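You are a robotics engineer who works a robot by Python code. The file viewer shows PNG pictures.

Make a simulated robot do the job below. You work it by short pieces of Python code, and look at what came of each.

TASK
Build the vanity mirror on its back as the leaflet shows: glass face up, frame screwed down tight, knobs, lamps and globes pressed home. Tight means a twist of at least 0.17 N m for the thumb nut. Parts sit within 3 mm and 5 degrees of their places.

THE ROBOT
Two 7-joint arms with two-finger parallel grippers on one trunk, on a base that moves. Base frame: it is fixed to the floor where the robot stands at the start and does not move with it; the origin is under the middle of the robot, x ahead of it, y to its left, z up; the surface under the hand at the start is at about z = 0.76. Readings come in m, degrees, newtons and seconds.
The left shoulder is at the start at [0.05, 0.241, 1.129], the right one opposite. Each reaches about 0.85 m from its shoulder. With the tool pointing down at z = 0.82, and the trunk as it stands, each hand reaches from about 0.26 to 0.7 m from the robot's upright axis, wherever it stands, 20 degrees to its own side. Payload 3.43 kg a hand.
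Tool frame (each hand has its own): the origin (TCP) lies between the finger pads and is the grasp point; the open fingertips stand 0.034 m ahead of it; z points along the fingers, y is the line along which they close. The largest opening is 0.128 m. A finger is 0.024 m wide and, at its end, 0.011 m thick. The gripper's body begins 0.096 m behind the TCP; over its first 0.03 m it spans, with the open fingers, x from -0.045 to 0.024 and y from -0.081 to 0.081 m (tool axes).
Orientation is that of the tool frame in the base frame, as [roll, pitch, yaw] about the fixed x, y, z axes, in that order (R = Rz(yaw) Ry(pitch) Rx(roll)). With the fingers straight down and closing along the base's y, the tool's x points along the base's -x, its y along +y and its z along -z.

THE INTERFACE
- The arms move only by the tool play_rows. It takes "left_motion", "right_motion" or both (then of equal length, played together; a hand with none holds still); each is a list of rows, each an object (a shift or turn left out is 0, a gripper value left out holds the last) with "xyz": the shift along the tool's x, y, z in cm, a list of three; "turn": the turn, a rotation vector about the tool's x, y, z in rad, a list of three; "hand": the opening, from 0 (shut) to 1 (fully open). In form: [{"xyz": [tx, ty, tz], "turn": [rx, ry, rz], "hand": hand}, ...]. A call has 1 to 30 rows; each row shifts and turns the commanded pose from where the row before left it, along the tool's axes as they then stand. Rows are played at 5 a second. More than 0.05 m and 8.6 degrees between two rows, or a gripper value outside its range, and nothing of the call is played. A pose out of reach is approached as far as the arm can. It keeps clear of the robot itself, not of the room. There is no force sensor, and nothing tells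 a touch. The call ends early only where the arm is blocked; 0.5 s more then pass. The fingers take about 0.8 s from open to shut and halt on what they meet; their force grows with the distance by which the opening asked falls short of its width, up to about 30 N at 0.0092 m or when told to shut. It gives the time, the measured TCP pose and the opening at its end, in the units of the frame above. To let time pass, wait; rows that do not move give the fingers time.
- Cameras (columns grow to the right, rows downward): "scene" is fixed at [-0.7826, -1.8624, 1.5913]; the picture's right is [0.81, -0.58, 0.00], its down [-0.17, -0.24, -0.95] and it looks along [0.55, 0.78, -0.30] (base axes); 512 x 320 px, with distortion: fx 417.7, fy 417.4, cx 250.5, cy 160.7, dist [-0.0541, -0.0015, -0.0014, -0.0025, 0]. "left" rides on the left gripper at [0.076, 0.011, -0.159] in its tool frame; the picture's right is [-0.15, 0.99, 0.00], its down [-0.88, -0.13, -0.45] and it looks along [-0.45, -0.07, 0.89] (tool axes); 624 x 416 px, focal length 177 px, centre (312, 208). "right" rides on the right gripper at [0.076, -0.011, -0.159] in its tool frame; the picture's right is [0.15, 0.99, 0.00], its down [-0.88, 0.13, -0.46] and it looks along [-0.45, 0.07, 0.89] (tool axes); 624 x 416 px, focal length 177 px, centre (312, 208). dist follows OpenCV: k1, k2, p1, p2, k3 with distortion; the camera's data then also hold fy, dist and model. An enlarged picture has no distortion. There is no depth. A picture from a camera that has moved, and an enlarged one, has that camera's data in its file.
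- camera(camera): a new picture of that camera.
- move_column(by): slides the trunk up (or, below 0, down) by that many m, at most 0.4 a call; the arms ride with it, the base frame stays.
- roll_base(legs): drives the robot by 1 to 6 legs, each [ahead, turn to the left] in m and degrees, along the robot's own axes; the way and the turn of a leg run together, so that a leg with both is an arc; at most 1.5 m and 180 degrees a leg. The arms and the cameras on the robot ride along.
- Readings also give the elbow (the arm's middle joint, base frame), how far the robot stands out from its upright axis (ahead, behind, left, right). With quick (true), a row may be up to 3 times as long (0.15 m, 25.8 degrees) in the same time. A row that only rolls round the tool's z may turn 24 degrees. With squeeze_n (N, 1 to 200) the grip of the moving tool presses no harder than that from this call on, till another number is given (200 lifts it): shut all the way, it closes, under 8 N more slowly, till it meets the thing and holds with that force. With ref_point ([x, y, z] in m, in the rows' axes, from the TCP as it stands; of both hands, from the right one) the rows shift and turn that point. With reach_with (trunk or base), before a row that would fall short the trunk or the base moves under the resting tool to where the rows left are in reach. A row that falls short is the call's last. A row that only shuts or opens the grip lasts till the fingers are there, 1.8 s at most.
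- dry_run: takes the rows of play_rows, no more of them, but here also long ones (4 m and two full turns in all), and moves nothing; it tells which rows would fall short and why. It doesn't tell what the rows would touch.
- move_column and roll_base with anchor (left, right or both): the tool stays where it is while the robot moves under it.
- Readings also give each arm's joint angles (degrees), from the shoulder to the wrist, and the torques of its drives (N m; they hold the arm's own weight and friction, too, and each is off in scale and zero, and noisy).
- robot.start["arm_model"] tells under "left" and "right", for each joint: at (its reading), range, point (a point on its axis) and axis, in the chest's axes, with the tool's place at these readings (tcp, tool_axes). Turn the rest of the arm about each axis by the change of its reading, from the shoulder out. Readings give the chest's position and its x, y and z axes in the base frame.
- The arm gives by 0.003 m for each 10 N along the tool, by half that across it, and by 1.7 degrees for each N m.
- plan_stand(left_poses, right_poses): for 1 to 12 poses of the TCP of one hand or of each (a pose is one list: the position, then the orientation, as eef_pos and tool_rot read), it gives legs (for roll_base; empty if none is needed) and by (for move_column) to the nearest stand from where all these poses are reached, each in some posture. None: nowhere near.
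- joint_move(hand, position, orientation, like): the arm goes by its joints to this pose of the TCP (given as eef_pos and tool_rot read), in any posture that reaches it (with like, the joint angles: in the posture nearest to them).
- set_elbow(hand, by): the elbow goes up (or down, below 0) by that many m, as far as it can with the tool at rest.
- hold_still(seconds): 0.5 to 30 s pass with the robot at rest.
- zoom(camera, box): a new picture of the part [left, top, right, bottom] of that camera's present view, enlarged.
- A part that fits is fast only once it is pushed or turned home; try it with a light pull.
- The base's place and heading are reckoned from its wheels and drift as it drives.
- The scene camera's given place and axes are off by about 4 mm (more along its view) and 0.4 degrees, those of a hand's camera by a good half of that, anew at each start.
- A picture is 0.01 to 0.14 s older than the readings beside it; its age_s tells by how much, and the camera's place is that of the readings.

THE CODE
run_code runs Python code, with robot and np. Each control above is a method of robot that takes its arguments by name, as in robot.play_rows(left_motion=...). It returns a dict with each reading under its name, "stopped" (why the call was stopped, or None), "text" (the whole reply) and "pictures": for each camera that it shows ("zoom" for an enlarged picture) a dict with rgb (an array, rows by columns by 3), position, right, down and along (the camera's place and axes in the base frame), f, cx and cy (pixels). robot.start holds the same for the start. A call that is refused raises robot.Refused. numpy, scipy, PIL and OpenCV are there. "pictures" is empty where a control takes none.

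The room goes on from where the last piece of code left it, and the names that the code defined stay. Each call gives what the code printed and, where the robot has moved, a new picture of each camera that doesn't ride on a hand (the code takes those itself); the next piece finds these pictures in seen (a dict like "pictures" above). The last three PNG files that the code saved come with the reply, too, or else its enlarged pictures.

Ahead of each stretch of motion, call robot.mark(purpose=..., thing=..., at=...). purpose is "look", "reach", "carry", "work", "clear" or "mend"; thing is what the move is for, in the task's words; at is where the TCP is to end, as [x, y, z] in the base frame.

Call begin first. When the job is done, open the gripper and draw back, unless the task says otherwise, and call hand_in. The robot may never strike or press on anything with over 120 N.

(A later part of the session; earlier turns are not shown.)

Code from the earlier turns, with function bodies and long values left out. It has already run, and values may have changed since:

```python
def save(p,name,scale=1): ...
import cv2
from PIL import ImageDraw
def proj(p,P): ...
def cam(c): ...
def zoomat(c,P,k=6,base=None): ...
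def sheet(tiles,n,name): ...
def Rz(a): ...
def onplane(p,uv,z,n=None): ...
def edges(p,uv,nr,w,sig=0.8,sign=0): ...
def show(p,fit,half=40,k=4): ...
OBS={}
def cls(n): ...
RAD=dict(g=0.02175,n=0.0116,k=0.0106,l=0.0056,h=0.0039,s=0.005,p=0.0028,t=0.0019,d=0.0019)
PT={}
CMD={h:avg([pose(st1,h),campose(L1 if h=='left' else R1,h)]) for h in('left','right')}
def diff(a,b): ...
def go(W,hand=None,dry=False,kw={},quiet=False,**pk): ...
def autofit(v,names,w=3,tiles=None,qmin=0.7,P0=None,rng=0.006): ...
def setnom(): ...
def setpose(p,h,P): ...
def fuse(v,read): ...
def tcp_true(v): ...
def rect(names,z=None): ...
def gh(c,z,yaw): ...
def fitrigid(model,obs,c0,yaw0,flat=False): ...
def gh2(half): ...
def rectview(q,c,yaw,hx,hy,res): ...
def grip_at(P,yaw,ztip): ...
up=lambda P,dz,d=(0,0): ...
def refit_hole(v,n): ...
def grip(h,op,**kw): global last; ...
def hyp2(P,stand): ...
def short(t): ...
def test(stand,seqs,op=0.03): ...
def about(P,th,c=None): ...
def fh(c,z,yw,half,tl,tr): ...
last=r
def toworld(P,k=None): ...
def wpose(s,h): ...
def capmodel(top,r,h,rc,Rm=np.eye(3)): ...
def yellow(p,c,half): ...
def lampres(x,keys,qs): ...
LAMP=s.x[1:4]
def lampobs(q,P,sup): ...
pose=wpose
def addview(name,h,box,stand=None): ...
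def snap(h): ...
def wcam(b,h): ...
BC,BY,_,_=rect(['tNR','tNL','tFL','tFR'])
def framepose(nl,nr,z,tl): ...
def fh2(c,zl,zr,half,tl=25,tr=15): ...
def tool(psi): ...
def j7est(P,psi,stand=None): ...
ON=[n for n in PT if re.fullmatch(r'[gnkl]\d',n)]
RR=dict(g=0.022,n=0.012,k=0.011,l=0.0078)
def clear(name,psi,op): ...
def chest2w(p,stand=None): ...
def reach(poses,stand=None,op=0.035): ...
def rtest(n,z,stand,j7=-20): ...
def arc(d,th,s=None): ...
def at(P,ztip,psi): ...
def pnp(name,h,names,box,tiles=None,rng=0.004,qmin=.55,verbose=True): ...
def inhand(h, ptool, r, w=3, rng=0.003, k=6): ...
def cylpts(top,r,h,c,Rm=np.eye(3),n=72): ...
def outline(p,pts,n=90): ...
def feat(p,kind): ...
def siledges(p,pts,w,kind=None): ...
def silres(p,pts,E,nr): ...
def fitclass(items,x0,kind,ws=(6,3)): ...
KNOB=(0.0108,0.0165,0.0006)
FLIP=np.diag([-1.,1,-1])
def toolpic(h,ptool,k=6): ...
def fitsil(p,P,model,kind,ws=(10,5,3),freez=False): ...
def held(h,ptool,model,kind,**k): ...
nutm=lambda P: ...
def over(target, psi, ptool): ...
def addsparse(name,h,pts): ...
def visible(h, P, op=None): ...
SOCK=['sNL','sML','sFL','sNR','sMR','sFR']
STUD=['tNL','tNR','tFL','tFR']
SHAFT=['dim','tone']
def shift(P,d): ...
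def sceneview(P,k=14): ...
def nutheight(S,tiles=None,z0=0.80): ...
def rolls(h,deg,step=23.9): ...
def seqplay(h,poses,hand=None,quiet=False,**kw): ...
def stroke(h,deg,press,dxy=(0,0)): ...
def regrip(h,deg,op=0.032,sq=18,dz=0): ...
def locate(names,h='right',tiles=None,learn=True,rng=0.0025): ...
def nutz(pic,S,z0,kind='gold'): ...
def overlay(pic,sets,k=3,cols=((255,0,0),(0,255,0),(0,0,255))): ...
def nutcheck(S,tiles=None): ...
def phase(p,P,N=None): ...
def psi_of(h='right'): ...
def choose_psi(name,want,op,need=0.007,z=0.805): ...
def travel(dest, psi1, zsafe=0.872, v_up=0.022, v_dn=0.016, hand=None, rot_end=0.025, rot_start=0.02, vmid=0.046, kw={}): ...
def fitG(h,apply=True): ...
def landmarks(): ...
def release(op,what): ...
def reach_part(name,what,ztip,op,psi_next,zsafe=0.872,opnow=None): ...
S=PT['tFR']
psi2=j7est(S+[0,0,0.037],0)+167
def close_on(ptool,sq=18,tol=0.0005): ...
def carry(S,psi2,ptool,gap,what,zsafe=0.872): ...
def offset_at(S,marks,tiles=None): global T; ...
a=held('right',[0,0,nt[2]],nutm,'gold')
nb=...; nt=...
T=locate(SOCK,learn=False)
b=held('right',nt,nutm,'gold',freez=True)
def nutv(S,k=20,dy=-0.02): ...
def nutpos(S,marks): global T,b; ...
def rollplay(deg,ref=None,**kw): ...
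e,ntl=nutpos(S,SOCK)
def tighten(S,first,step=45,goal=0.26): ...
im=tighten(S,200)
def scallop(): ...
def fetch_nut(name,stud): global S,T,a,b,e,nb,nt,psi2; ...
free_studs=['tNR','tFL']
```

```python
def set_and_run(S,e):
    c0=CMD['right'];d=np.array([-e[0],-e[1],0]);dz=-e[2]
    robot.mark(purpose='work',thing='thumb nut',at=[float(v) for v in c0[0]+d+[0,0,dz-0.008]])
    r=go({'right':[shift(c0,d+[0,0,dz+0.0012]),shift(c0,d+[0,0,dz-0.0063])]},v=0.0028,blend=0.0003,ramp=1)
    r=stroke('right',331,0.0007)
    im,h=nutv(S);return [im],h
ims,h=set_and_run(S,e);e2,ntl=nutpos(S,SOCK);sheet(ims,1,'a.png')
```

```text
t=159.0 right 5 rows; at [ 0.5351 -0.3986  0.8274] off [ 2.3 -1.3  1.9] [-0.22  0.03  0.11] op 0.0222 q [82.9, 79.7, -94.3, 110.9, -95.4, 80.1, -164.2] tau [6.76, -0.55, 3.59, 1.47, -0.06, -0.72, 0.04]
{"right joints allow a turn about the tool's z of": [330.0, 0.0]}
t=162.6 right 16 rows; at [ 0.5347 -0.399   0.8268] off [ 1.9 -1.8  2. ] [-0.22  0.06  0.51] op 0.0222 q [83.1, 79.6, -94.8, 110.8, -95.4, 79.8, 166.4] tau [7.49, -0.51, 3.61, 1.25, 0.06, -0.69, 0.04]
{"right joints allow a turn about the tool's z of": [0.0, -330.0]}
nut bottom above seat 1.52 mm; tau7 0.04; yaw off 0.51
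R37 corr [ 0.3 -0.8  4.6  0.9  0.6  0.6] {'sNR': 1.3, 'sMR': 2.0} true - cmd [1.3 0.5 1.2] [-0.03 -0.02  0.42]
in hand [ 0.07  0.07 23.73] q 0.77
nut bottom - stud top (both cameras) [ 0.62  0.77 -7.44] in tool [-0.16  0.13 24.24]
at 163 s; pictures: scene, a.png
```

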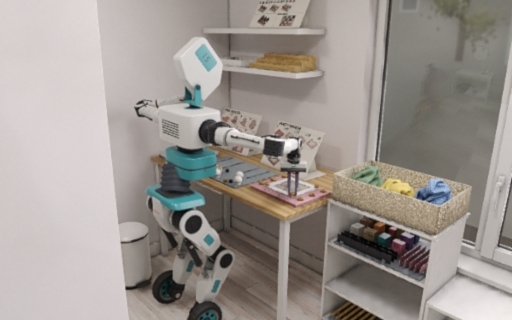

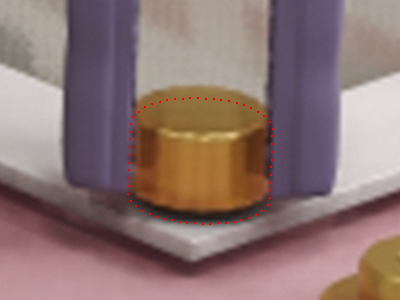

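```python
r=regrip('right',331,sq=200);r=stroke('right',331,0.0006);im,h=nutv(S);sheet(ims+[im],2,'a.png')
```

```text
t=167.6 right 17 rows; at [ 0.5352 -0.3978  0.8237] off [ 2.4 -0.5 -1.1] [ 0.13 -0.06 -0.09] op 0.0227 q [85.5, 79.6, -97.8, 110.7, -95.1, 78.8, -164.2] tau [8.51, 0.53, 4.09, 1.99, 0.59, 0.01, -0.03]
{"right joints allow a turn about the tool's z of": [330.0, 0.0]}
t=171.4 right 16 rows; at [ 0.5361 -0.3974  0.8225] off [ 3.3 -0.1 -1.7] [-0.   -0.   -0.09] op 0.0221 q [81.9, 79.5, -94.1, 110.7, -95.7, 79.4, 167.0] tau [8.59, 2.84, 4.21, 0.89, -0.25, -0.19, 0.06]
{"right joints allow a turn about the tool's z of": [0.0, -330.0]}
nut bottom above seat 0.70 mm; tau7 0.06; yaw off -0.09
at 171 s; pictures: scene, a.png
```

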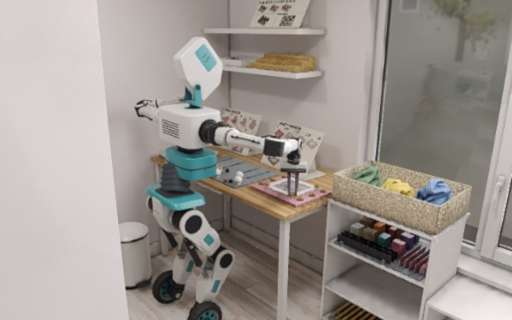

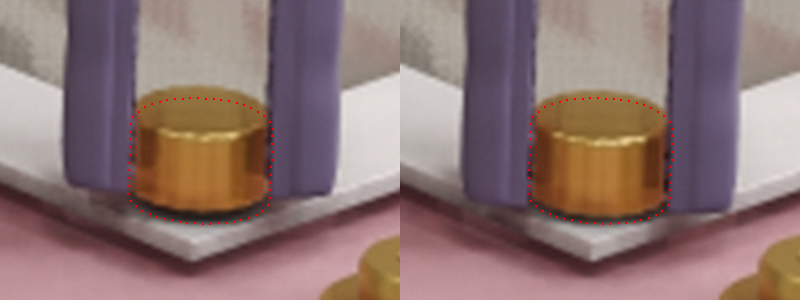

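```python
r=regrip('right',333,sq=200)
im=tighten(S,270,step=31,goal=0.27);sheet([im],1,'a.png')
```

```text
t=175.9 right 17 rows; at [ 0.535  -0.3981  0.8246] off [ 2.2 -0.8  0.4] [ 0.22 -0.02  0.41] op 0.0231 q [83.0, 79.5, -95.4, 110.5, -95.5, 78.8, -166.6] tau [8.74, 2.49, 4.47, 1.0, 0.07, 0.13, -0.02]
{"right joints allow a turn about the tool's z of": [330.0, 0.0]}
t=178.8 right 12 rows; at [ 0.5351 -0.3974  0.8231] off [ 2.3 -0.1 -1.1] [-0.04  0.09  0.01] op 0.0226 q [81.0, 79.7, -93.2, 111.1, -95.9, 79.5, 104.1] tau [9.85, 2.95, 4.79, 0.33, -0.59, -0.06, 0.04]
{"right joints allow a turn about the tool's z of": [60.0, -270.0]}
nut bottom above seat 0.20 mm; tau7 0.04; yaw off 0.01
t=179.5 right 2 rows; at [ 0.536  -0.3972  0.8242] off [3.2 0.1 0. ] [0.11 0.08 0.11] op 0.0226 q [79.4, 79.6, -91.3, 110.7, -95.8, 79.6, 134.6] tau [10.06, 3.01, 5.13, -0.13, -0.72, 0.13, 0.01]
{"right joints allow a turn about the tool's z of": [30.0, -300.0]}
nut bottom above seat 0.08 mm; tau7 0.01; yaw off 0.11
t=180.4 right 2 rows; at [ 0.5363 -0.3975  0.8242] off [ 3.5 -0.2  0. ] [-0.06 -0.08 -0.09] op 0.0225 q [77.8, 79.7, -89.6, 110.9, -96.3, 79.8, 165.9] tau [8.85, 3.21, 4.51, 1.35, -0.34, -0.14, 0.0]
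{"right joints allow a turn about the tool's z of": [0.0, -330.0]}
nut bottom above seat 0.09 mm; tau7 0.00; yaw off -0.09
at 180 s; pictures: scene, a.png
```

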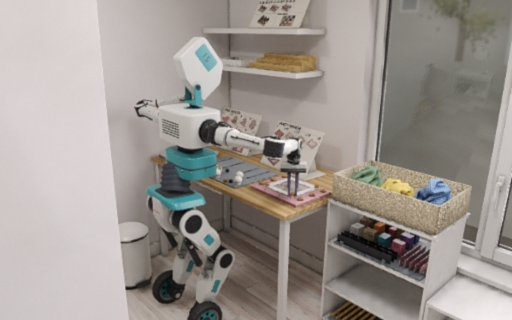

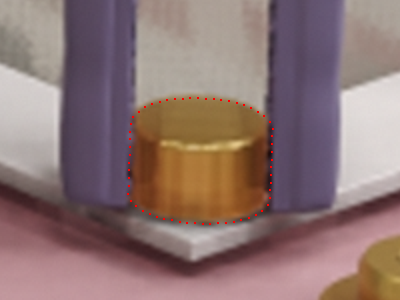

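```python
r=regrip('right',280,sq=200)
im=tighten(S,120,step=45,goal=0.27);sheet([im],1,'a.png')
```

```text
t=184.5 right 15 rows; at [ 0.5363 -0.3993  0.8238] off [ 3.5 -2.  -0.4] [-0.36 -0.02  0.31] op 0.0222 q [81.3, 79.4, -93.6, 110.6, -96.1, 79.5, -114.2] tau [9.28, 0.44, 4.29, 2.15, 0.51, -0.7, -0.01]
{"right joints allow a turn about the tool's z of": [280.0, -50.0]}
t=186.1 right 6 rows; at [ 0.5326 -0.3995  0.8243] off [-0.2 -2.3  0.1] [-0.01  0.22  0.01] op 0.0222 q [79.4, 79.5, -91.7, 110.6, -96.0, 79.6, 5.7] tau [9.26, 0.96, 4.58, 1.52, 0.41, -1.04, 0.06]
{"right joints allow a turn about the tool's z of": [160.0, -170.0]}
nut bottom above seat -0.07 mm; tau7 0.06; yaw off 0.01
t=187.1 right 3 rows; at [ 0.5338 -0.3985  0.824 ] off [ 1.  -1.3 -0.2] [-0.07  0.12  0.01] op 0.0222 q [77.1, 79.6, -89.2, 110.8, -96.5, 79.9, 50.8] tau [9.06, 2.06, 4.84, 1.7, -0.11, -1.14, 0.01]
{"right joints allow a turn about the tool's z of": [120.0, -220.0]}
nut bottom above seat -0.52 mm; tau7 0.01; yaw off 0.01
t=188.0 right 3 rows; at [ 0.5341 -0.3981  0.8239] off [ 1.3 -0.9 -0.3] [-0.14  0.04  0.11] op 0.0222 q [78.2, 79.5, -90.5, 110.8, -96.5, 79.6, 96.0] tau [9.52, 2.69, 4.8, 1.09, -0.43, -0.5, -0.03]
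{"right joints allow a turn about the tool's z of": [70.0, -260.0]}
nut bottom above seat -0.34 mm; tau7 -0.03; yaw off 0.11
t=188.9 right 3 rows; at [ 0.5351 -0.3976  0.8239] off [ 2.3 -0.3 -0.3] [0.12 0.07 0.01] op 0.0222 q [75.9, 79.5, -88.0, 110.6, -96.5, 79.9, 140.7] tau [9.93, 4.08, 5.22, 0.28, -0.58, -0.43, -0.02]
{"right joints allow a turn about the tool's z of": [30.0, -310.0]}
nut bottom above seat -0.45 mm; tau7 -0.02; yaw off 0.01
t=190.1 right 2 rows; at [ 0.5354 -0.3977  0.8238] off [ 2.6 -0.4 -0.4] [0.06 0.08 0.01] op 0.0222 q [74.7, 79.5, -86.5, 110.7, -96.7, 80.1, 166.0] tau [11.19, 4.79, 5.53, 2.06, -0.03, 0.18, -0.08]
{"right joints allow a turn about the tool's z of": [0.0, -330.0]}
nut bottom above seat -0.46 mm; tau7 -0.08; yaw off 0.01
at 190 s; pictures: scene, a.png
```

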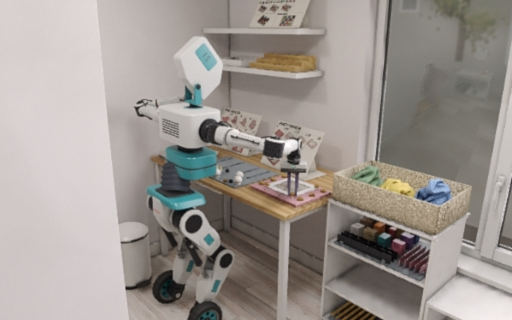

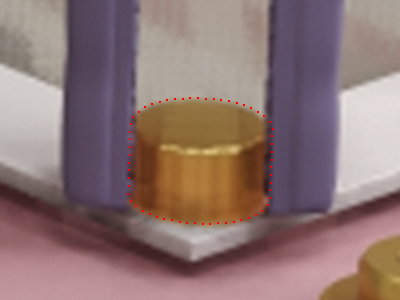

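```python
save(zoomat('scene',[0.62,-0.29,0.79],7),'b.png',2.5)
def framebox(z0):
    return {n:np.r_[(BC+Rz(BY)@[sx*0.104,sy*0.109,0])[:2],z0] for n,(sx,sy) in dict(NL=(-1,1),NR=(-1,-1),FL=(1,1),FR=(1,-1)).items()}
tl=[]
for n in('NL','NR','FR','FL'):
    q=sceneview(PT['t'+n],24);im=overlay(q,[nutm(np.r_[PT['t'+n][:2],0.7873+0.0135])],3);d=ImageDraw.Draw(im)
    for z0 in(0.7873,0.7833): u,v=(proj(q,framebox(z0)[n])+.5)*3-.5;d.ellipse([u-2,v-2,u+2,v+2],fill=(0,0,255))
    tl.append(np.array(im)[280:760,448:1088])
sheet(tl,2,'a.png')
scallop();save(toolpic('right',nt,4),'c.png',2)
```

```text
knurl phase in room [(np.float64(16.1), np.float64(0.18)), (np.float64(16.8), np.float64(0.17))]
at 190 s; pictures: b.png, a.png, c.png
```

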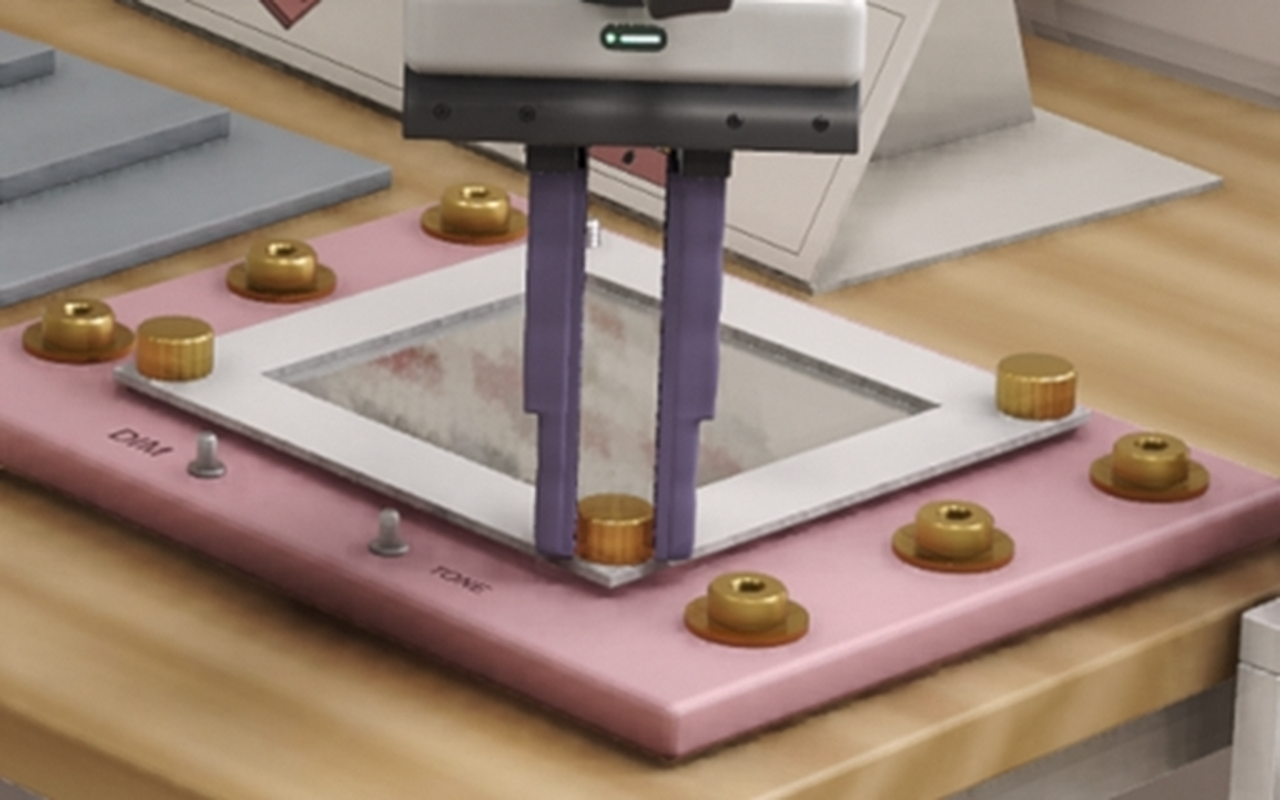

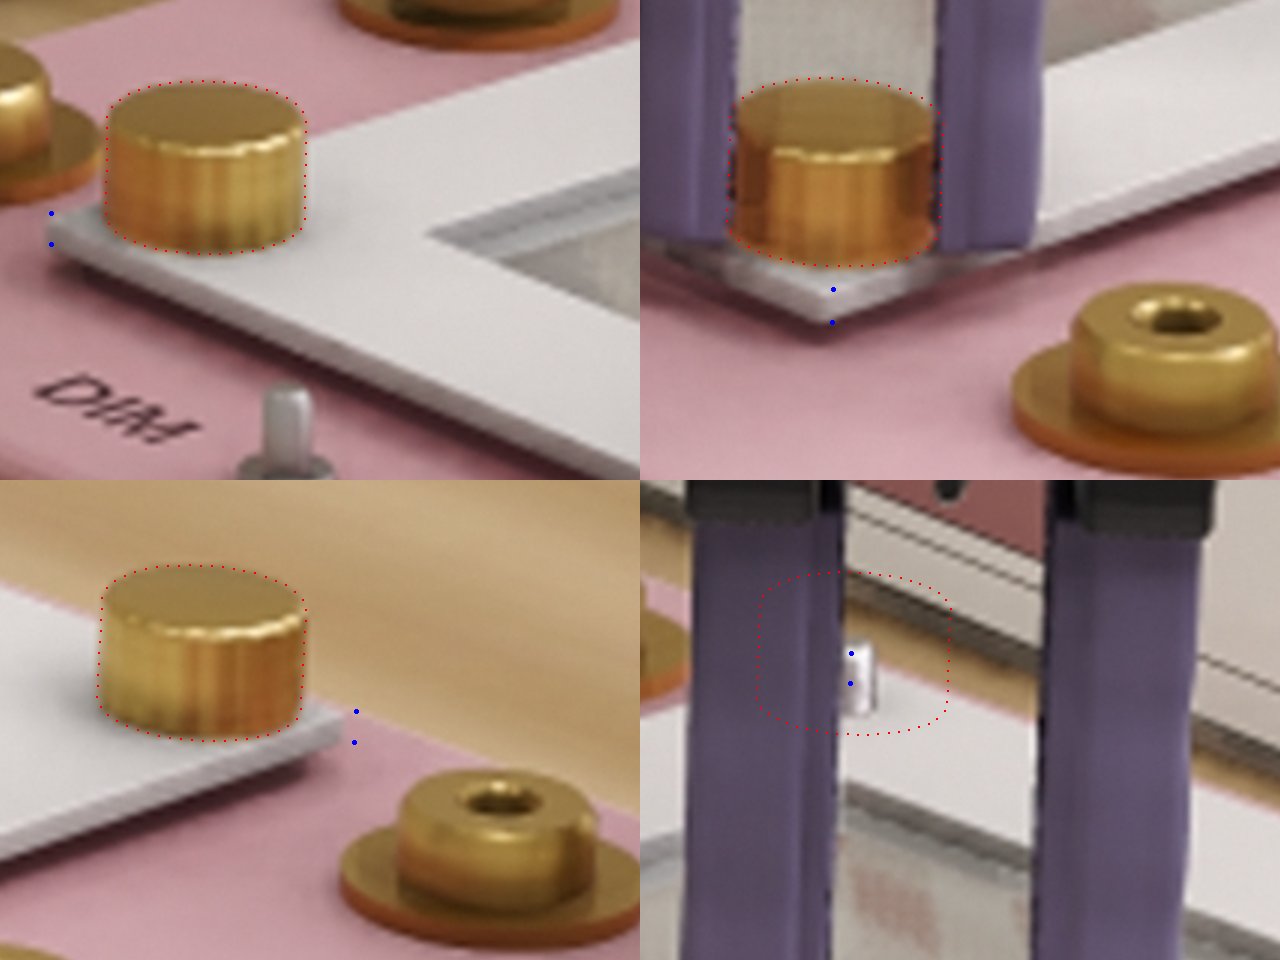

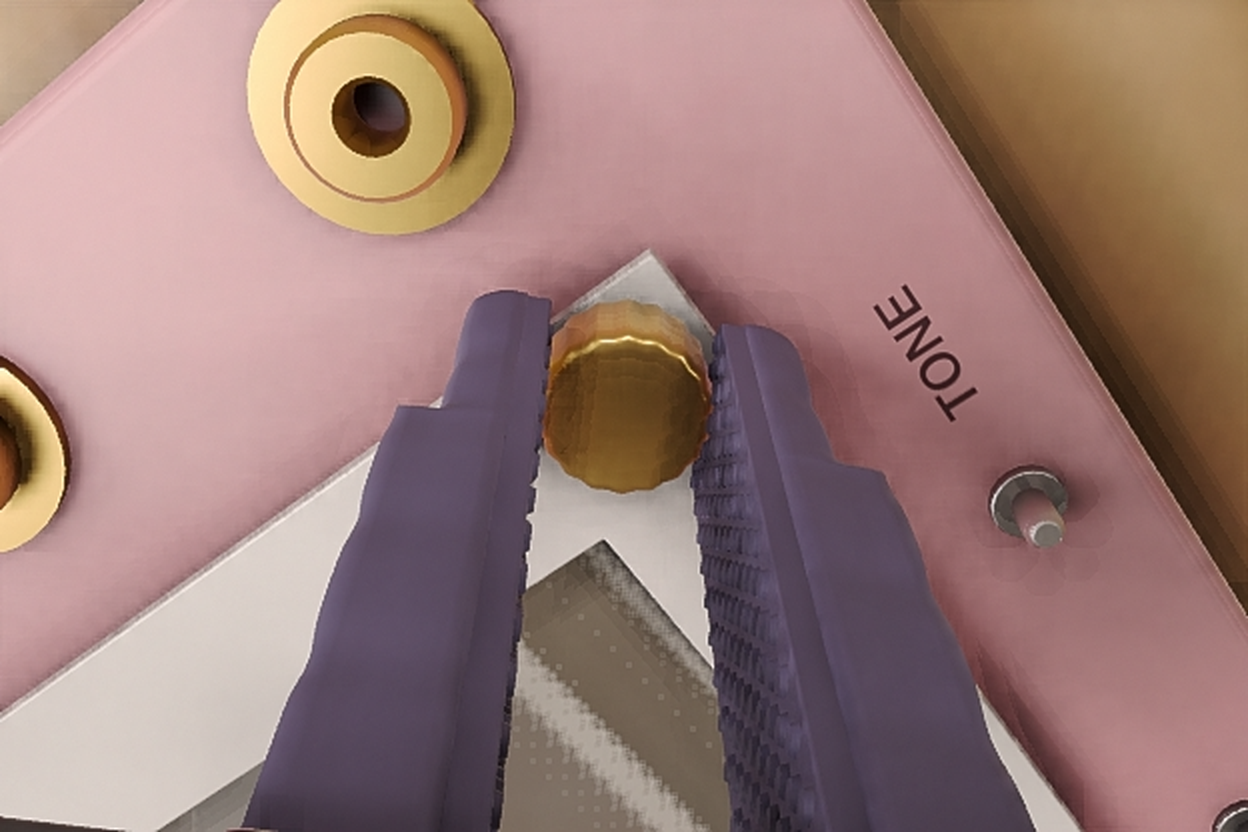

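```python
print(CMD['right'][0],psi_of(),S,last['right_joint angles'],last['right_joint torques'],last['right_opening'])
print(nb,nt)
```

```text
[ 0.5395 -0.393   0.8242] -130.39852515577746 [ 0.5402 -0.3931  0.7957] [74.7, 79.5, -86.5, 110.7, -96.7, 80.1, 166.0] [11.19, 4.79, 5.53, 2.06, -0.03, 0.18, -0.08] 0.0222
[ 0.0004 -0.0001  0.0366] [ 0.0004 -0.0001  0.0231]
at 190 s; pictures: none, as the robot has not moved
```

```python
S=PT['tNR'];im0,h0=nutv(S)
c0=CMD['right']
robot.mark(purpose='work',thing='thumb nut',at=[float(v) for v in c0[0]+[0,0,0.003]])
r=seqplay('right',[shift(c0,[0,0,0.0015]),shift(c0,[0,0,0.003])])
im1,h1=nutv(S)
sheet([im0,im1],2,'a.png')
```

```text
nut bottom above seat -0.46 mm; tau7 -0.08; yaw off 0.01
t=190.8 right 2 rows; at [ 0.5355 -0.3977  0.8243] off [ 2.7 -0.4 -2.9] [0.13 0.15 0.01] op 0.0222 q [74.7, 79.5, -86.4, 110.7, -96.6, 80.4, 166.0] tau [13.15, 4.83, 6.1, 0.94, -0.05, 0.68, -0.17]
{"right joints allow a turn about the tool's z of": [0.0, -330.0]}
nut bottom above seat -0.07 mm; tau7 -0.17; yaw off 0.01
at 191 s; pictures: scene, a.png
```

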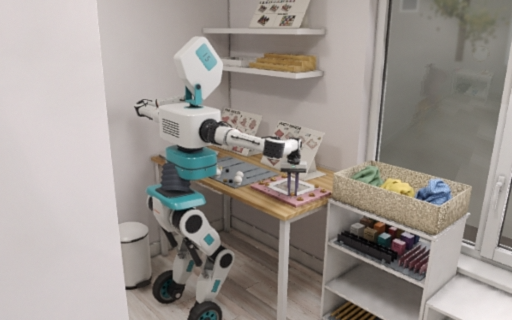

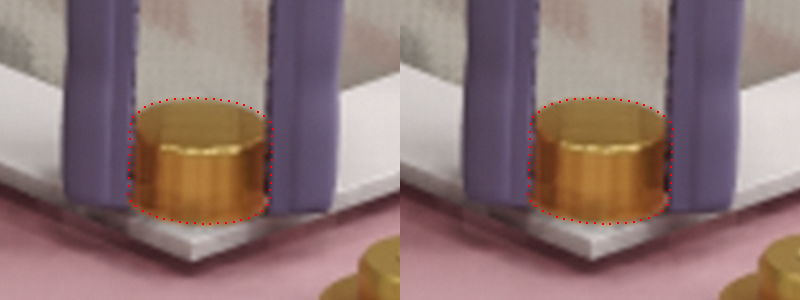

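```python
robot.mark(purpose='work',thing='thumb nut',at=[float(v) for v in c0[0]])
r=seqplay('right',[shift(c0,[0,0,0.0005])])
r=regrip('right',200,sq=200)
im0,h0=nutv(S)
r=seqplay('right',rolls('right',70));im1,h1=nutv(S)
sheet([im0,im1],2,'a.png')
```

```text
t=191.2 right 1 rows; at [ 0.5351 -0.3989  0.8234] off [ 2.3 -1.6 -1.3] [0.14 0.01 0.11] op 0.0222 q [74.6, 79.5, -86.4, 110.6, -96.7, 80.1, 165.8] tau [11.11, 4.38, 6.24, 0.98, -0.21, 0.12, -0.06]
{"right joints allow a turn about the tool's z of": [0.0, -330.0]}
t=195.6 right 11 rows; at [ 0.535  -0.3984  0.825 ] off [ 2.2 -1.1  0.3] [-0.13 -0.06  0.11] op 0.0231 q [73.0, 79.5, -84.6, 110.8, -97.1, 80.4, -34.0] tau [7.46, 3.07, 3.63, 0.83, -0.03, -0.25, -0.08]
{"right joints allow a turn about the tool's z of": [200.0, -130.0]}
nut bottom above seat -0.44 mm; tau7 -0.08; yaw off 0.11
t=196.9 right 4 rows; at [ 0.535  -0.3986  0.8244] off [ 2.2 -1.3 -0.3] [-0.2  -0.3   0.31] op 0.0228 q [74.2, 79.7, -86.0, 110.9, -97.0, 80.1, 35.8] tau [8.61, 2.82, 4.05, 1.57, 0.92, 0.0, 0.41]
{"right joints allow a turn about the tool's z of": [130.0, -200.0]}
nut bottom above seat -0.57 mm; tau7 0.41; yaw off 0.31
at 197 s; pictures: scene, a.png
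```

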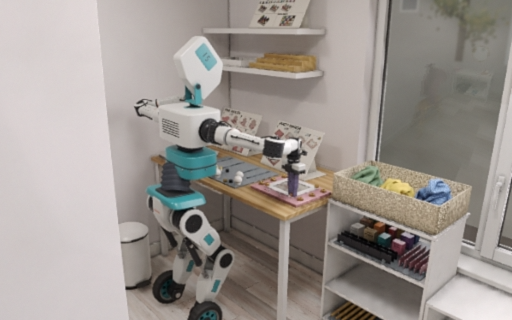

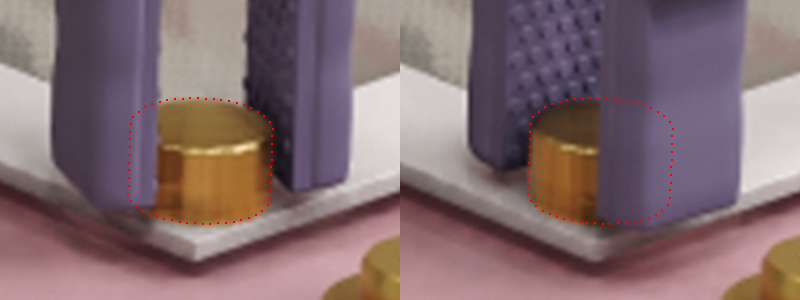

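```python
free_studs=['tFL']
ok=fetch_nut('n1','tFL');print(ok)
```

```text
right G [-0.03 -0.01  0.02] [0.1 0.1 0. ] rms [0.37 0.39 0.38]
t=197.6 right grip 0.0357 off [3.5 0.4 0.1] [-0.18 -0.29  0.3 ] tau [8.33, 4.66, 4.17, 1.51, 0.07, 0.03, -0.06] 
psi 0 104 209 clearance 11.1
t=201.6 right 18 rows; at [0.3986 0.0166 0.8036] off [ 3.1 -1.6 -1.6] [-0.07 -0.12  0.09] op 0.0357 q [77.6, 9.3, -97.8, 117.2, -105.4, 87.1, 8.8] tau [11.53, -1.67, 3.63, 2.81, -0.01, -0.11, 0.07]
{"right joints allow a turn about the tool's z of": [170.0, -180.0]}
R38 corr [-0.3 -0.3 -0.3  1.2 -0.3 -0.6] {'g3': 0.1, 'l1': 0.0} true - cmd [ 2.  -0.9 -0.7] [-0.05 -0.06 -0.  ]
in hand [ 1.59 -1.86 22.93] q 0.77
t=202.3 right 2 rows; at [0.3942 0.0165 0.8042] off [ 0.9 -2.8 -1. ] [-0.07 -0.12  0.09] op 0.0223 q [77.5, 8.9, -97.9, 117.5, -105.6, 87.2, 9.5] tau [11.51, -1.35, 3.98, 2.55, 0.11, -0.04, -0.08]
{"right joints allow a turn about the tool's z of": [170.0, -180.0]}
in hand [-0.23  0.17 22.93] q 0.46
t=206.2 right 17 rows; at [ 0.7037 -0.1969  0.836 ] off [ 1.1 -2.   0.8] [-0.17 -0.1  -0.18] op 0.0223 q [84.2, 31.7, -91.6, 71.2, -93.4, 84.1, -165.4] tau [16.6, 1.49, 3.63, 1.15, -0.08, -0.12, 0.04]
{"right joints allow a turn about the tool's z of": [340.0, 0.0]}
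in hand [-0.25 -0.03 22.93] q 0.76
R39 corr [ 1.   0.2 -2.8  0.4 -0.5  0.4] {'sNL': 1.8, 'sML': 0.6, 'sFR': 0.5, 'g2': 1.2} true - cmd [ 0.7 -1.1  0.6] [ 0.01 -0.03 -0.2 ]
part - target (mm) [ 0.8  -1.21  3.64] tilt [0.03 0.01]
True
at 206 s; pictures: scene, a.png, b.png
```

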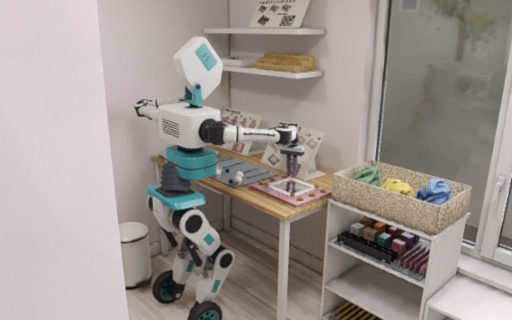

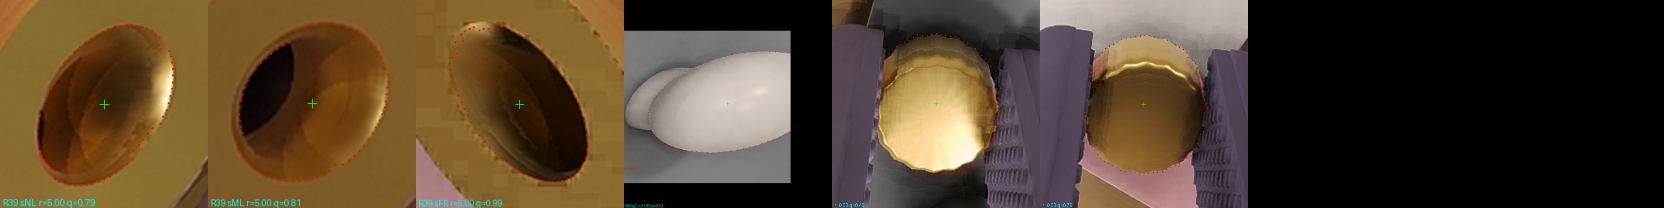

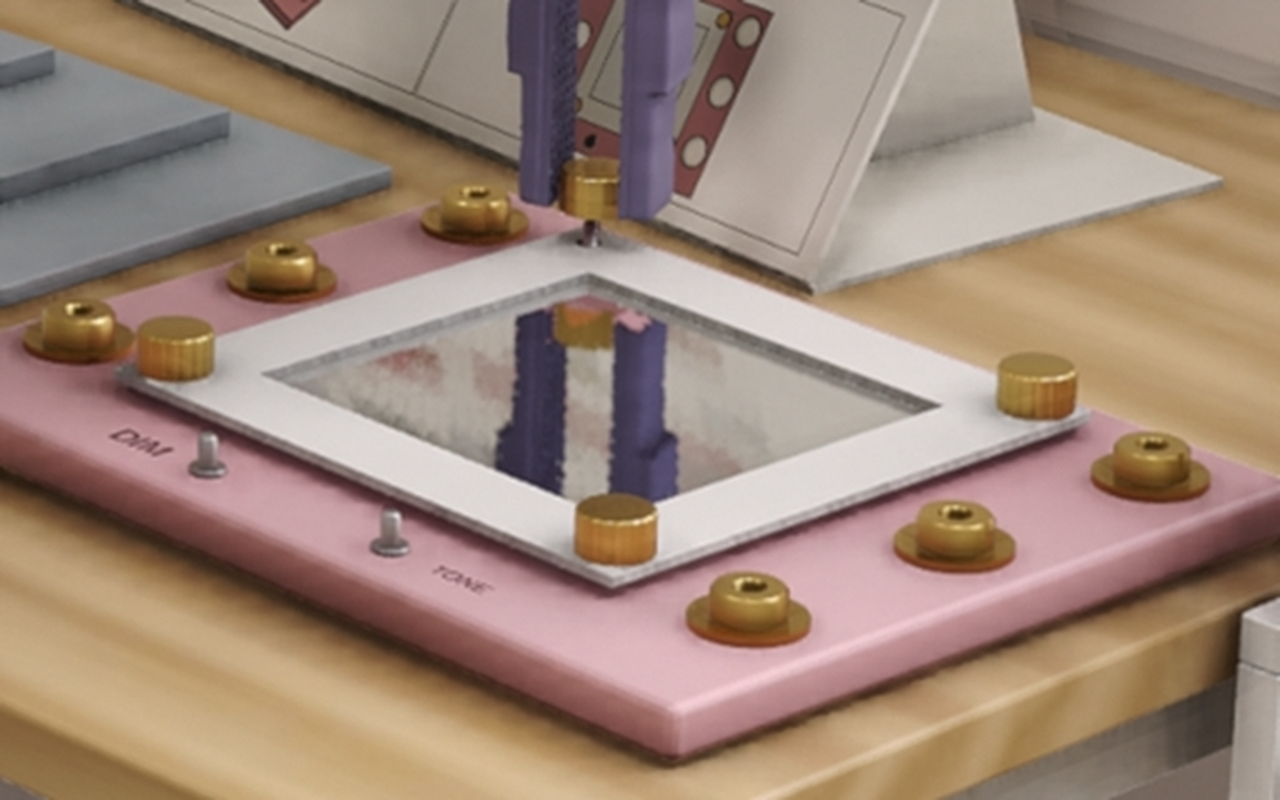

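```python
e0=e.copy()
e2,ntool=nutpos(S,SOCK+['g1','g2'])
bb=cam('right');save(bb,'a.png',2)
im,_=nutv(S)
q=sceneview(S+[0,0,0.005],20);save(overlay(q,[nutm(S+[0,0,0.0135+0.0036]),cylpts(S,0.003,0.008,0.0005)],3),'b.png')
```

```text
R40 corr [ 0.9  0.2 -2.8  0.4 -0.5  0.4] {'sNL': 1.8, 'sML': 0.7, 'sFR': 0.5, 'g2': 1.3} true - cmd [ 0.7 -1.1  0.6] [ 0.01 -0.03 -0.2 ]
in hand [-0.18 -0.05 22.76] q 0.74
nut bottom - stud top (both cameras) [ 0.96 -1.06  3.04] in tool [-0.47  0.03 23.52]
nut bottom above seat 3.25 mm; tau7 0.04; yaw off -0.18
Traceback (most recent call last):
  File "code95", line 5, in <module>
    q=sceneview(S+[0,0,0.005],20);save(overlay(q,[nutm(S+[0,0,0.0135+0.0036]),cylpts(S,0.003,0.008,0.0005)],3),'b.png')
                                  ~~~~^^^^^^^^^^^^^^^^^^^^^^^^^^^^^^^^^^^^^^^^^^^^^^^^^^^^^^^^^^^^^^^^^^^^^^^^^^^^^^^^^
  File "code1", line 5, in save
    im=Image.fromarray(p['rgb'])
                       ~^^^^^^^
TypeError: 'Image' object is not subscriptable
at 206 s; pictures: a.png
```

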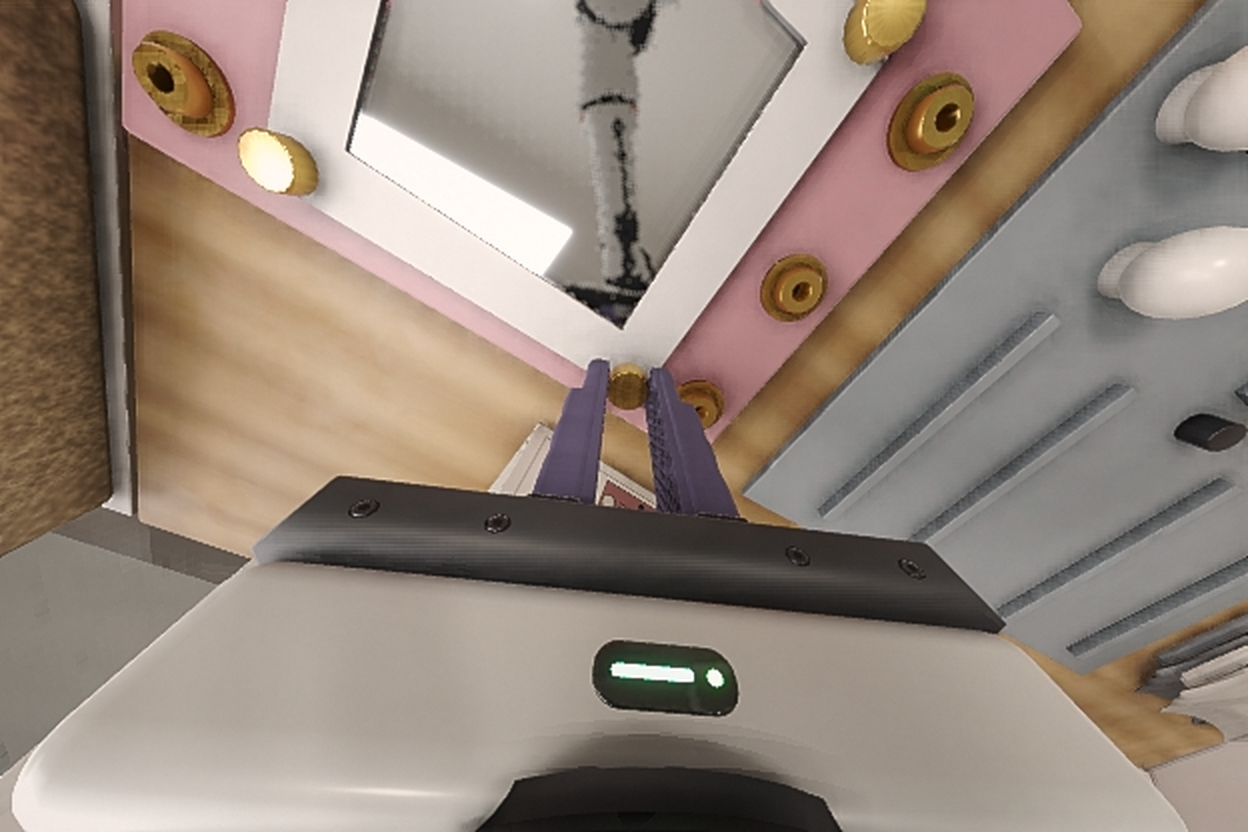

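```python
q=sceneview(S+[0,0,0.005],24);overlay(q,[nutm(S+[0,0,0.0135+0.0033]),cylpts(S,0.003,0.008,0.0005)],2).save('b.png')
ims=[]
for n in SOCK:
    q=sceneview(PT[n],24);t=np.linspace(0,2*np.pi,40);circ=lambda c,r:c+r*np.stack([np.cos(t),np.sin(t),0*t],1)
    im=overlay(q,[circ(PT[n],0.005),circ(np.r_[PT[n][:2],0.782],0.0185)],2);c=(proj(q,PT[n])*2).astype(int);ims.append(np.array(im)[max(c[1]-130,0):,max(c[0]-200,0):][:330,:400])
sheet(ims,3,'a.png')
```

```text
at 206 s; pictures: b.png, a.png
```

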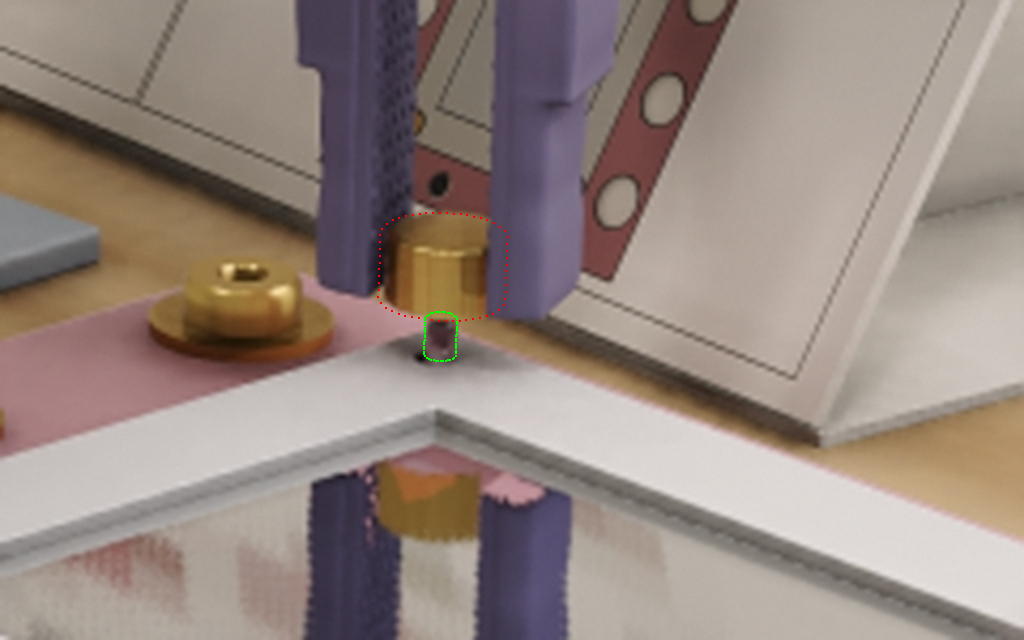

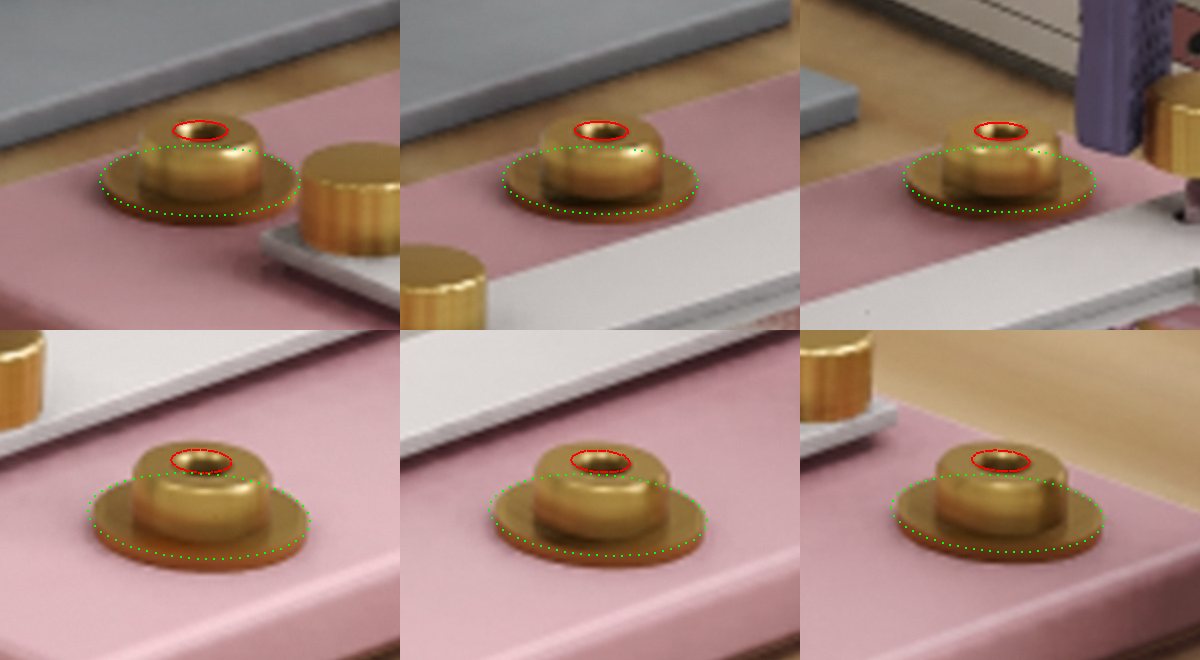

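```python
e=np.array([0.00088,-0.00113,0.0034])
ims,h=set_and_run(S,e)
sheet(ims,1,'a.png')
```

```text
t=207.3 right 5 rows; at [ 0.7034 -0.1953  0.8282] off [ 1.7 -1.5  2.7] [-0.35 -0.2  -0.18] op 0.0223 q [83.4, 31.5, -91.8, 71.1, -93.9, 83.2, -165.1] tau [14.94, -0.59, 3.46, 1.78, 0.69, -0.03, 0.0]
{"right joints allow a turn about the tool's z of": [340.0, 0.0]}
t=210.9 right 16 rows; at [ 0.7033 -0.1956  0.8269] off [ 1.6 -1.8  2.1] [-0.28 -0.06 -0.28] op 0.022 q [77.8, 31.1, -81.9, 70.9, -100.7, 88.4, 165.1] tau [14.92, -1.11, 3.84, 3.03, 0.85, -0.48, 0.02]
{"right joints allow a turn about the tool's z of": [10.0, -330.0]}
nut bottom above seat 1.74 mm; tau7 0.02; yaw off -0.28
at 211 s; pictures: scene, a.png
```

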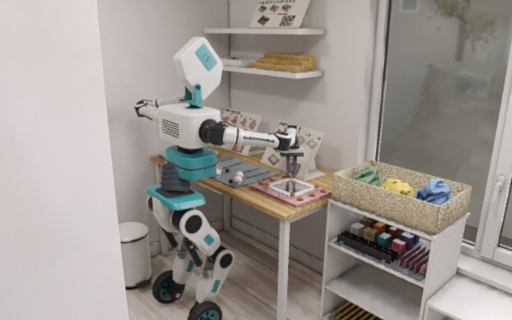

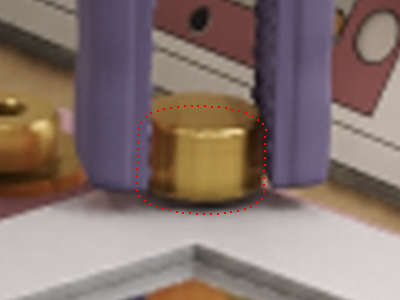

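```python
ims=[]
r=regrip('right',331,sq=200)
r=stroke('right',331,0.0008);im,h1=nutv(S);ims.append(im)
if h1>0.55 and last['right_joint torques'][6]<0.15:
    r=regrip('right',331,sq=200)
    r=stroke('right',331 if h1>0.7 else 280,0.0007);im,h2=nutv(S);ims.append(im)
sheet(ims,2,'a.png')
```

```text
t=215.7 right 17 rows; at [ 0.7039 -0.1954  0.8264] off [ 2.2 -1.6  1.6] [-0.35 -0.2   0.02] op 0.0231 q [83.0, 31.3, -91.2, 70.9, -94.5, 83.6, -165.4] tau [17.3, -0.69, 4.13, 1.75, 0.63, -0.07, -0.02]
{"right joints allow a turn about the tool's z of": [340.0, 0.0]}
t=219.6 right 16 rows; at [ 0.7033 -0.1952  0.8246] off [ 1.6 -1.4  0.6] [-0.11 -0.17 -0.28] op 0.022 q [77.2, 31.2, -81.7, 71.0, -101.0, 87.8, 165.3] tau [16.53, -1.7, 4.24, 3.01, 0.82, -0.42, -0.02]
{"right joints allow a turn about the tool's z of": [10.0, -330.0]}
nut bottom above seat 1.18 mm; tau7 -0.02; yaw off -0.28
t=224.3 right 17 rows; at [ 0.7041 -0.1947  0.8241] off [ 2.4 -0.9  0.1] [-0.05  0.09  0.12] op 0.0229 q [82.0, 31.1, -90.2, 70.2, -94.9, 83.8, -166.1] tau [16.29, -0.57, 3.97, 2.36, 0.7, -0.06, -0.01]
{"right joints allow a turn about the tool's z of": [340.0, 0.0]}
t=227.9 right 16 rows; at [ 0.7026 -0.1957  0.8218] off [ 0.9 -1.9 -1.5] [-0.05 -0.08 -0.28] op 0.0222 q [77.3, 31.2, -81.7, 71.0, -101.1, 88.0, 165.2] tau [17.16, -1.06, 4.83, 3.74, 0.98, -0.52, 0.03]
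{"right joints allow a turn about the tool's z of": [10.0, -330.0]}
nut bottom above seat 0.59 mm; tau7 0.03; yaw off -0.28
at 228 s; pictures: scene, a.png
```

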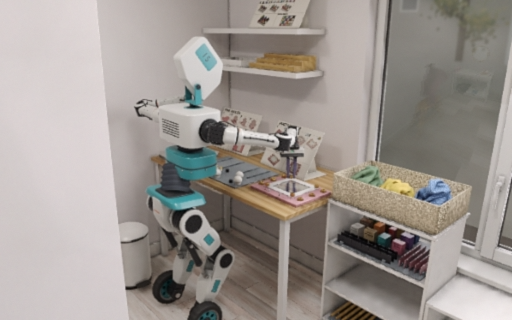

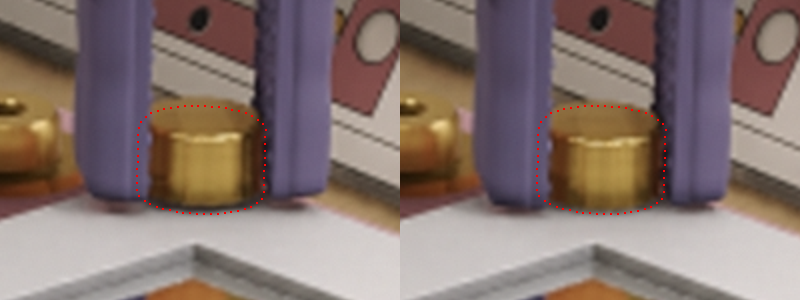

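```python
r=regrip('right',331,sq=200,dz=0.0012)
r=stroke('right',290,0.0005);im,h1=nutv(S);ims=[im]
sheet(ims,1,'a.png')
```

```text
t=232.7 right 18 rows; at [ 0.7031 -0.1954  0.8251] off [ 1.4 -1.6  0.6] [ 0.27 -0.08 -0.08] op 0.0229 q [83.0, 31.6, -91.1, 70.9, -93.9, 83.4, -165.7] tau [16.86, -0.91, 4.14, 2.44, 0.66, -0.04, -0.02]
{"right joints allow a turn about the tool's z of": [340.0, 0.0]}
t=235.9 right 14 rows; at [ 0.7042 -0.195   0.8229] off [ 2.5 -1.2 -1.1] [ 0.13 -0.18  0.32] op 0.0222 q [78.4, 31.2, -83.8, 70.6, -99.4, 86.7, 123.6] tau [16.84, 0.64, 3.78, 1.62, 0.02, 0.39, 0.37]
{"right joints allow a turn about the tool's z of": [50.0, -290.0]}
nut bottom above seat 0.02 mm; tau7 0.37; yaw off 0.32
at 236 s; pictures: scene, a.png
```

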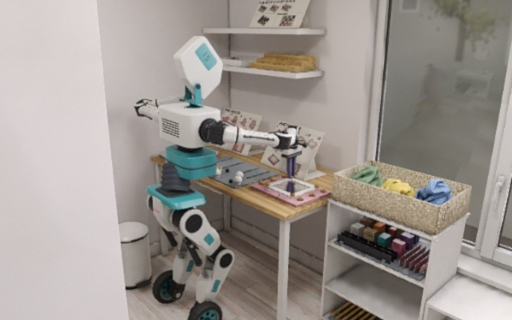

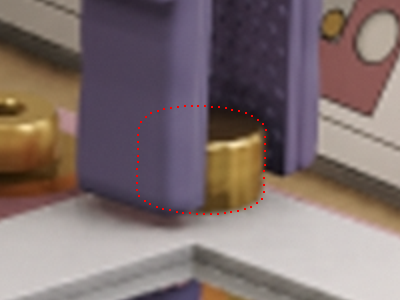

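```python
C=np.mean([PT[n] for n in SOCK],0);C2=np.mean([PT[n] for n in STUD],0);print(C,C2)
for n in SOCK+STUD+SHAFT: print(n,np.round(Rz(-4.4)@(PT[n]-np.r_[C[:2],0.78])*1000,2), len([k for k in OBS if k[1]==n]))
print(KNOB,LAMP,RAD,RR)
ims=[]
t=np.linspace(0,2*np.pi,40);circ=lambda c,r:c+r*np.stack([np.cos(t),np.sin(t),0*t],1)
for n in SHAFT:
    q=sceneview(PT[n],24);im=overlay(q,[cylpts(PT[n],0.003,0.0096,0.001),circ(np.r_[PT[n][:2],0.782],0.0065)],4);c=(proj(q,PT[n])*4).astype(int);ims.append(np.array(im)[max(c[1]-200,0):,max(c[0]-300,0):][:500,:600])
sheet(ims,2,'a.png')
print([k for k in OBS if k[1] in SHAFT])
```

```text
[ 0.6233 -0.2905  0.7918] [ 0.6233 -0.2906  0.7957]
sNL [-86.89 145.68  11.82] 27
sML [ -0.09 145.75  11.82] 20
sFL [ 86.78 145.77  11.82] 6
sNR [ -86.73 -145.75   11.82] 10
sMR [   0.08 -145.73   11.82] 19
sFR [  86.86 -145.72   11.82] 17
tNL [-90.9   95.78  15.73] 7
tNR [-90.76 -95.89  15.73] 5
tFL [90.78 95.81 15.73] 10
tFR [ 90.82 -95.83  15.73] 7
dim [-127.41   39.72   11.55] 8
tone [-127.62  -40.31   11.55] 7
(0.0108, 0.0165, 0.0006) [0.0063 0.009  0.0014] {'g': 0.02175, 'n': 0.0116, 'k': 0.0106, 'l': 0.0056, 'h': 0.0039, 's': 0.005, 'p': 0.0028, 't': 0.0019, 'd': 0.0019} {'g': 0.022, 'n': 0.012, 'k': 0.011, 'l': 0.0078}
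[('L1', 'tone'), ('R1', 'dim'), ('R1', 'tone'), ('Rp', 'tone'), ('Sb', 'dim'), ('Sb', 'tone'), ('L4', 'dim'), ('L4', 'tone'), ('L5', 'dim'), ('L6', 'dim'), ('L11', 'dim'), ('L11', 'tone'), ('L12', 'dim'), ('R21', 'dim'), ('R21', 'tone')]
at 236 s; pictures: a.png
```

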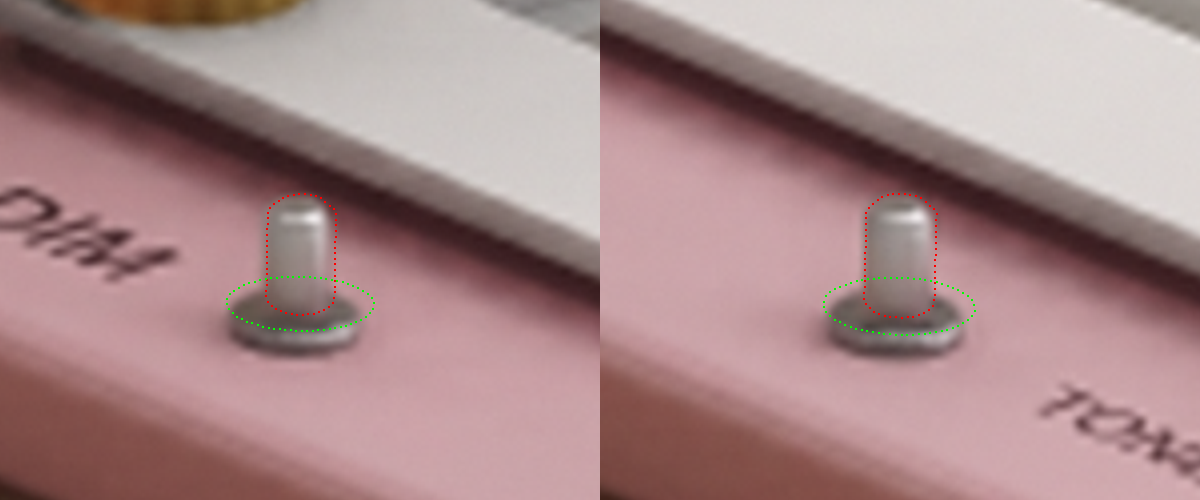

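```python
for n,sg in(('dim',1),('tone',-1)): PT[n]=np.r_[C[:2],0]+Rz(4.4)@[-0.1275,0.04*sg,0.7915]
knobm=lambda P:cylpts(P,*KNOB)
print([(p,round(clear('k1',p,0.036)*1000,1)) for p in range(-40,100,10)],j7est(PT['k1']+[0,0,0.02],0),j7est(PT['dim']+[0,0,0.03],0))
fitG('right');S=PT['dim'];psi2=4.4
release(0.036,'thumb nut')
psi=choose_psi('k1',0,0.036);dest=at(PT['k1'],0.774,psi);print(psi)
robot.mark(purpose='reach',thing='knob',at=[float(v) for v in dest[0]])
r=travel(dest,psi,0.872,rot_end=0.045)
tl=[];T=locate(landmarks()+SOCK,tiles=tl);nt=T[1].T@(PT['k1']-T[0]);print(nt);a=held('right',nt,knobm,None)
sheet(tl+[cv2.resize(show(a['pic'],a,110,2),(208,208))],8,'a.png');save(cam('right'),'b.png',2)
```

```text
[(-40, np.float64(8.9)), (-30, np.float64(4.9)), (-20, np.float64(-0.3)), (-10, np.float64(-5.3)), (0, np.float64(-8.5)), (10, np.float64(-8.5)), (20, np.float64(-6.9)), (30, np.float64(-6.7)), (40, np.float64(-8.0)), (50, np.float64(-8.9)), (60, np.float64(-6.3)), (70, np.float64(-1.6)), (80, np.float64(3.7)), (90, np.float64(8.0))] 107.37917270150072 61.635299728741614
right G [-0.01 -0.03 -0.01] [ 0.2 -0.2  0. ] rms [0.7  0.52 0.45]
t=236.7 right grip 0.0359 off [ 2.3 -1.2 -1.2] [ 0.11  0.05 -0.27] tau [17.24, 0.6, 3.8, 1.87, 0.09, 0.0, 0.08] 
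-35.104305611672146
t=240.1 right 15 rows; at [ 0.4148 -0.012   0.8089] off [ 1.2 -0.3  0.9] [ 0.02 -0.14 -0.18] op 0.0359 q [74.5, 16.0, -94.2, 119.8, -107.2, 90.2, 143.6] tau [12.09, -0.14, 3.47, 2.86, 0.04, -0.05, -0.08]
{"right joints allow a turn about the tool's z of": [30.0, -320.0]}
R41 corr [-0.   0.2 -1.5 -0.1  0.4  0.1] {'g1': 0.4, 'g2': 0.3} true - cmd [0.3 0.6 0.2] [-0.   -0.02 -0.17]
[0.0001 0.0007 0.0238]
in hand [ 0.23  0.7  23.81] q 0.91
at 240 s; pictures: scene, a.png, b.png
```

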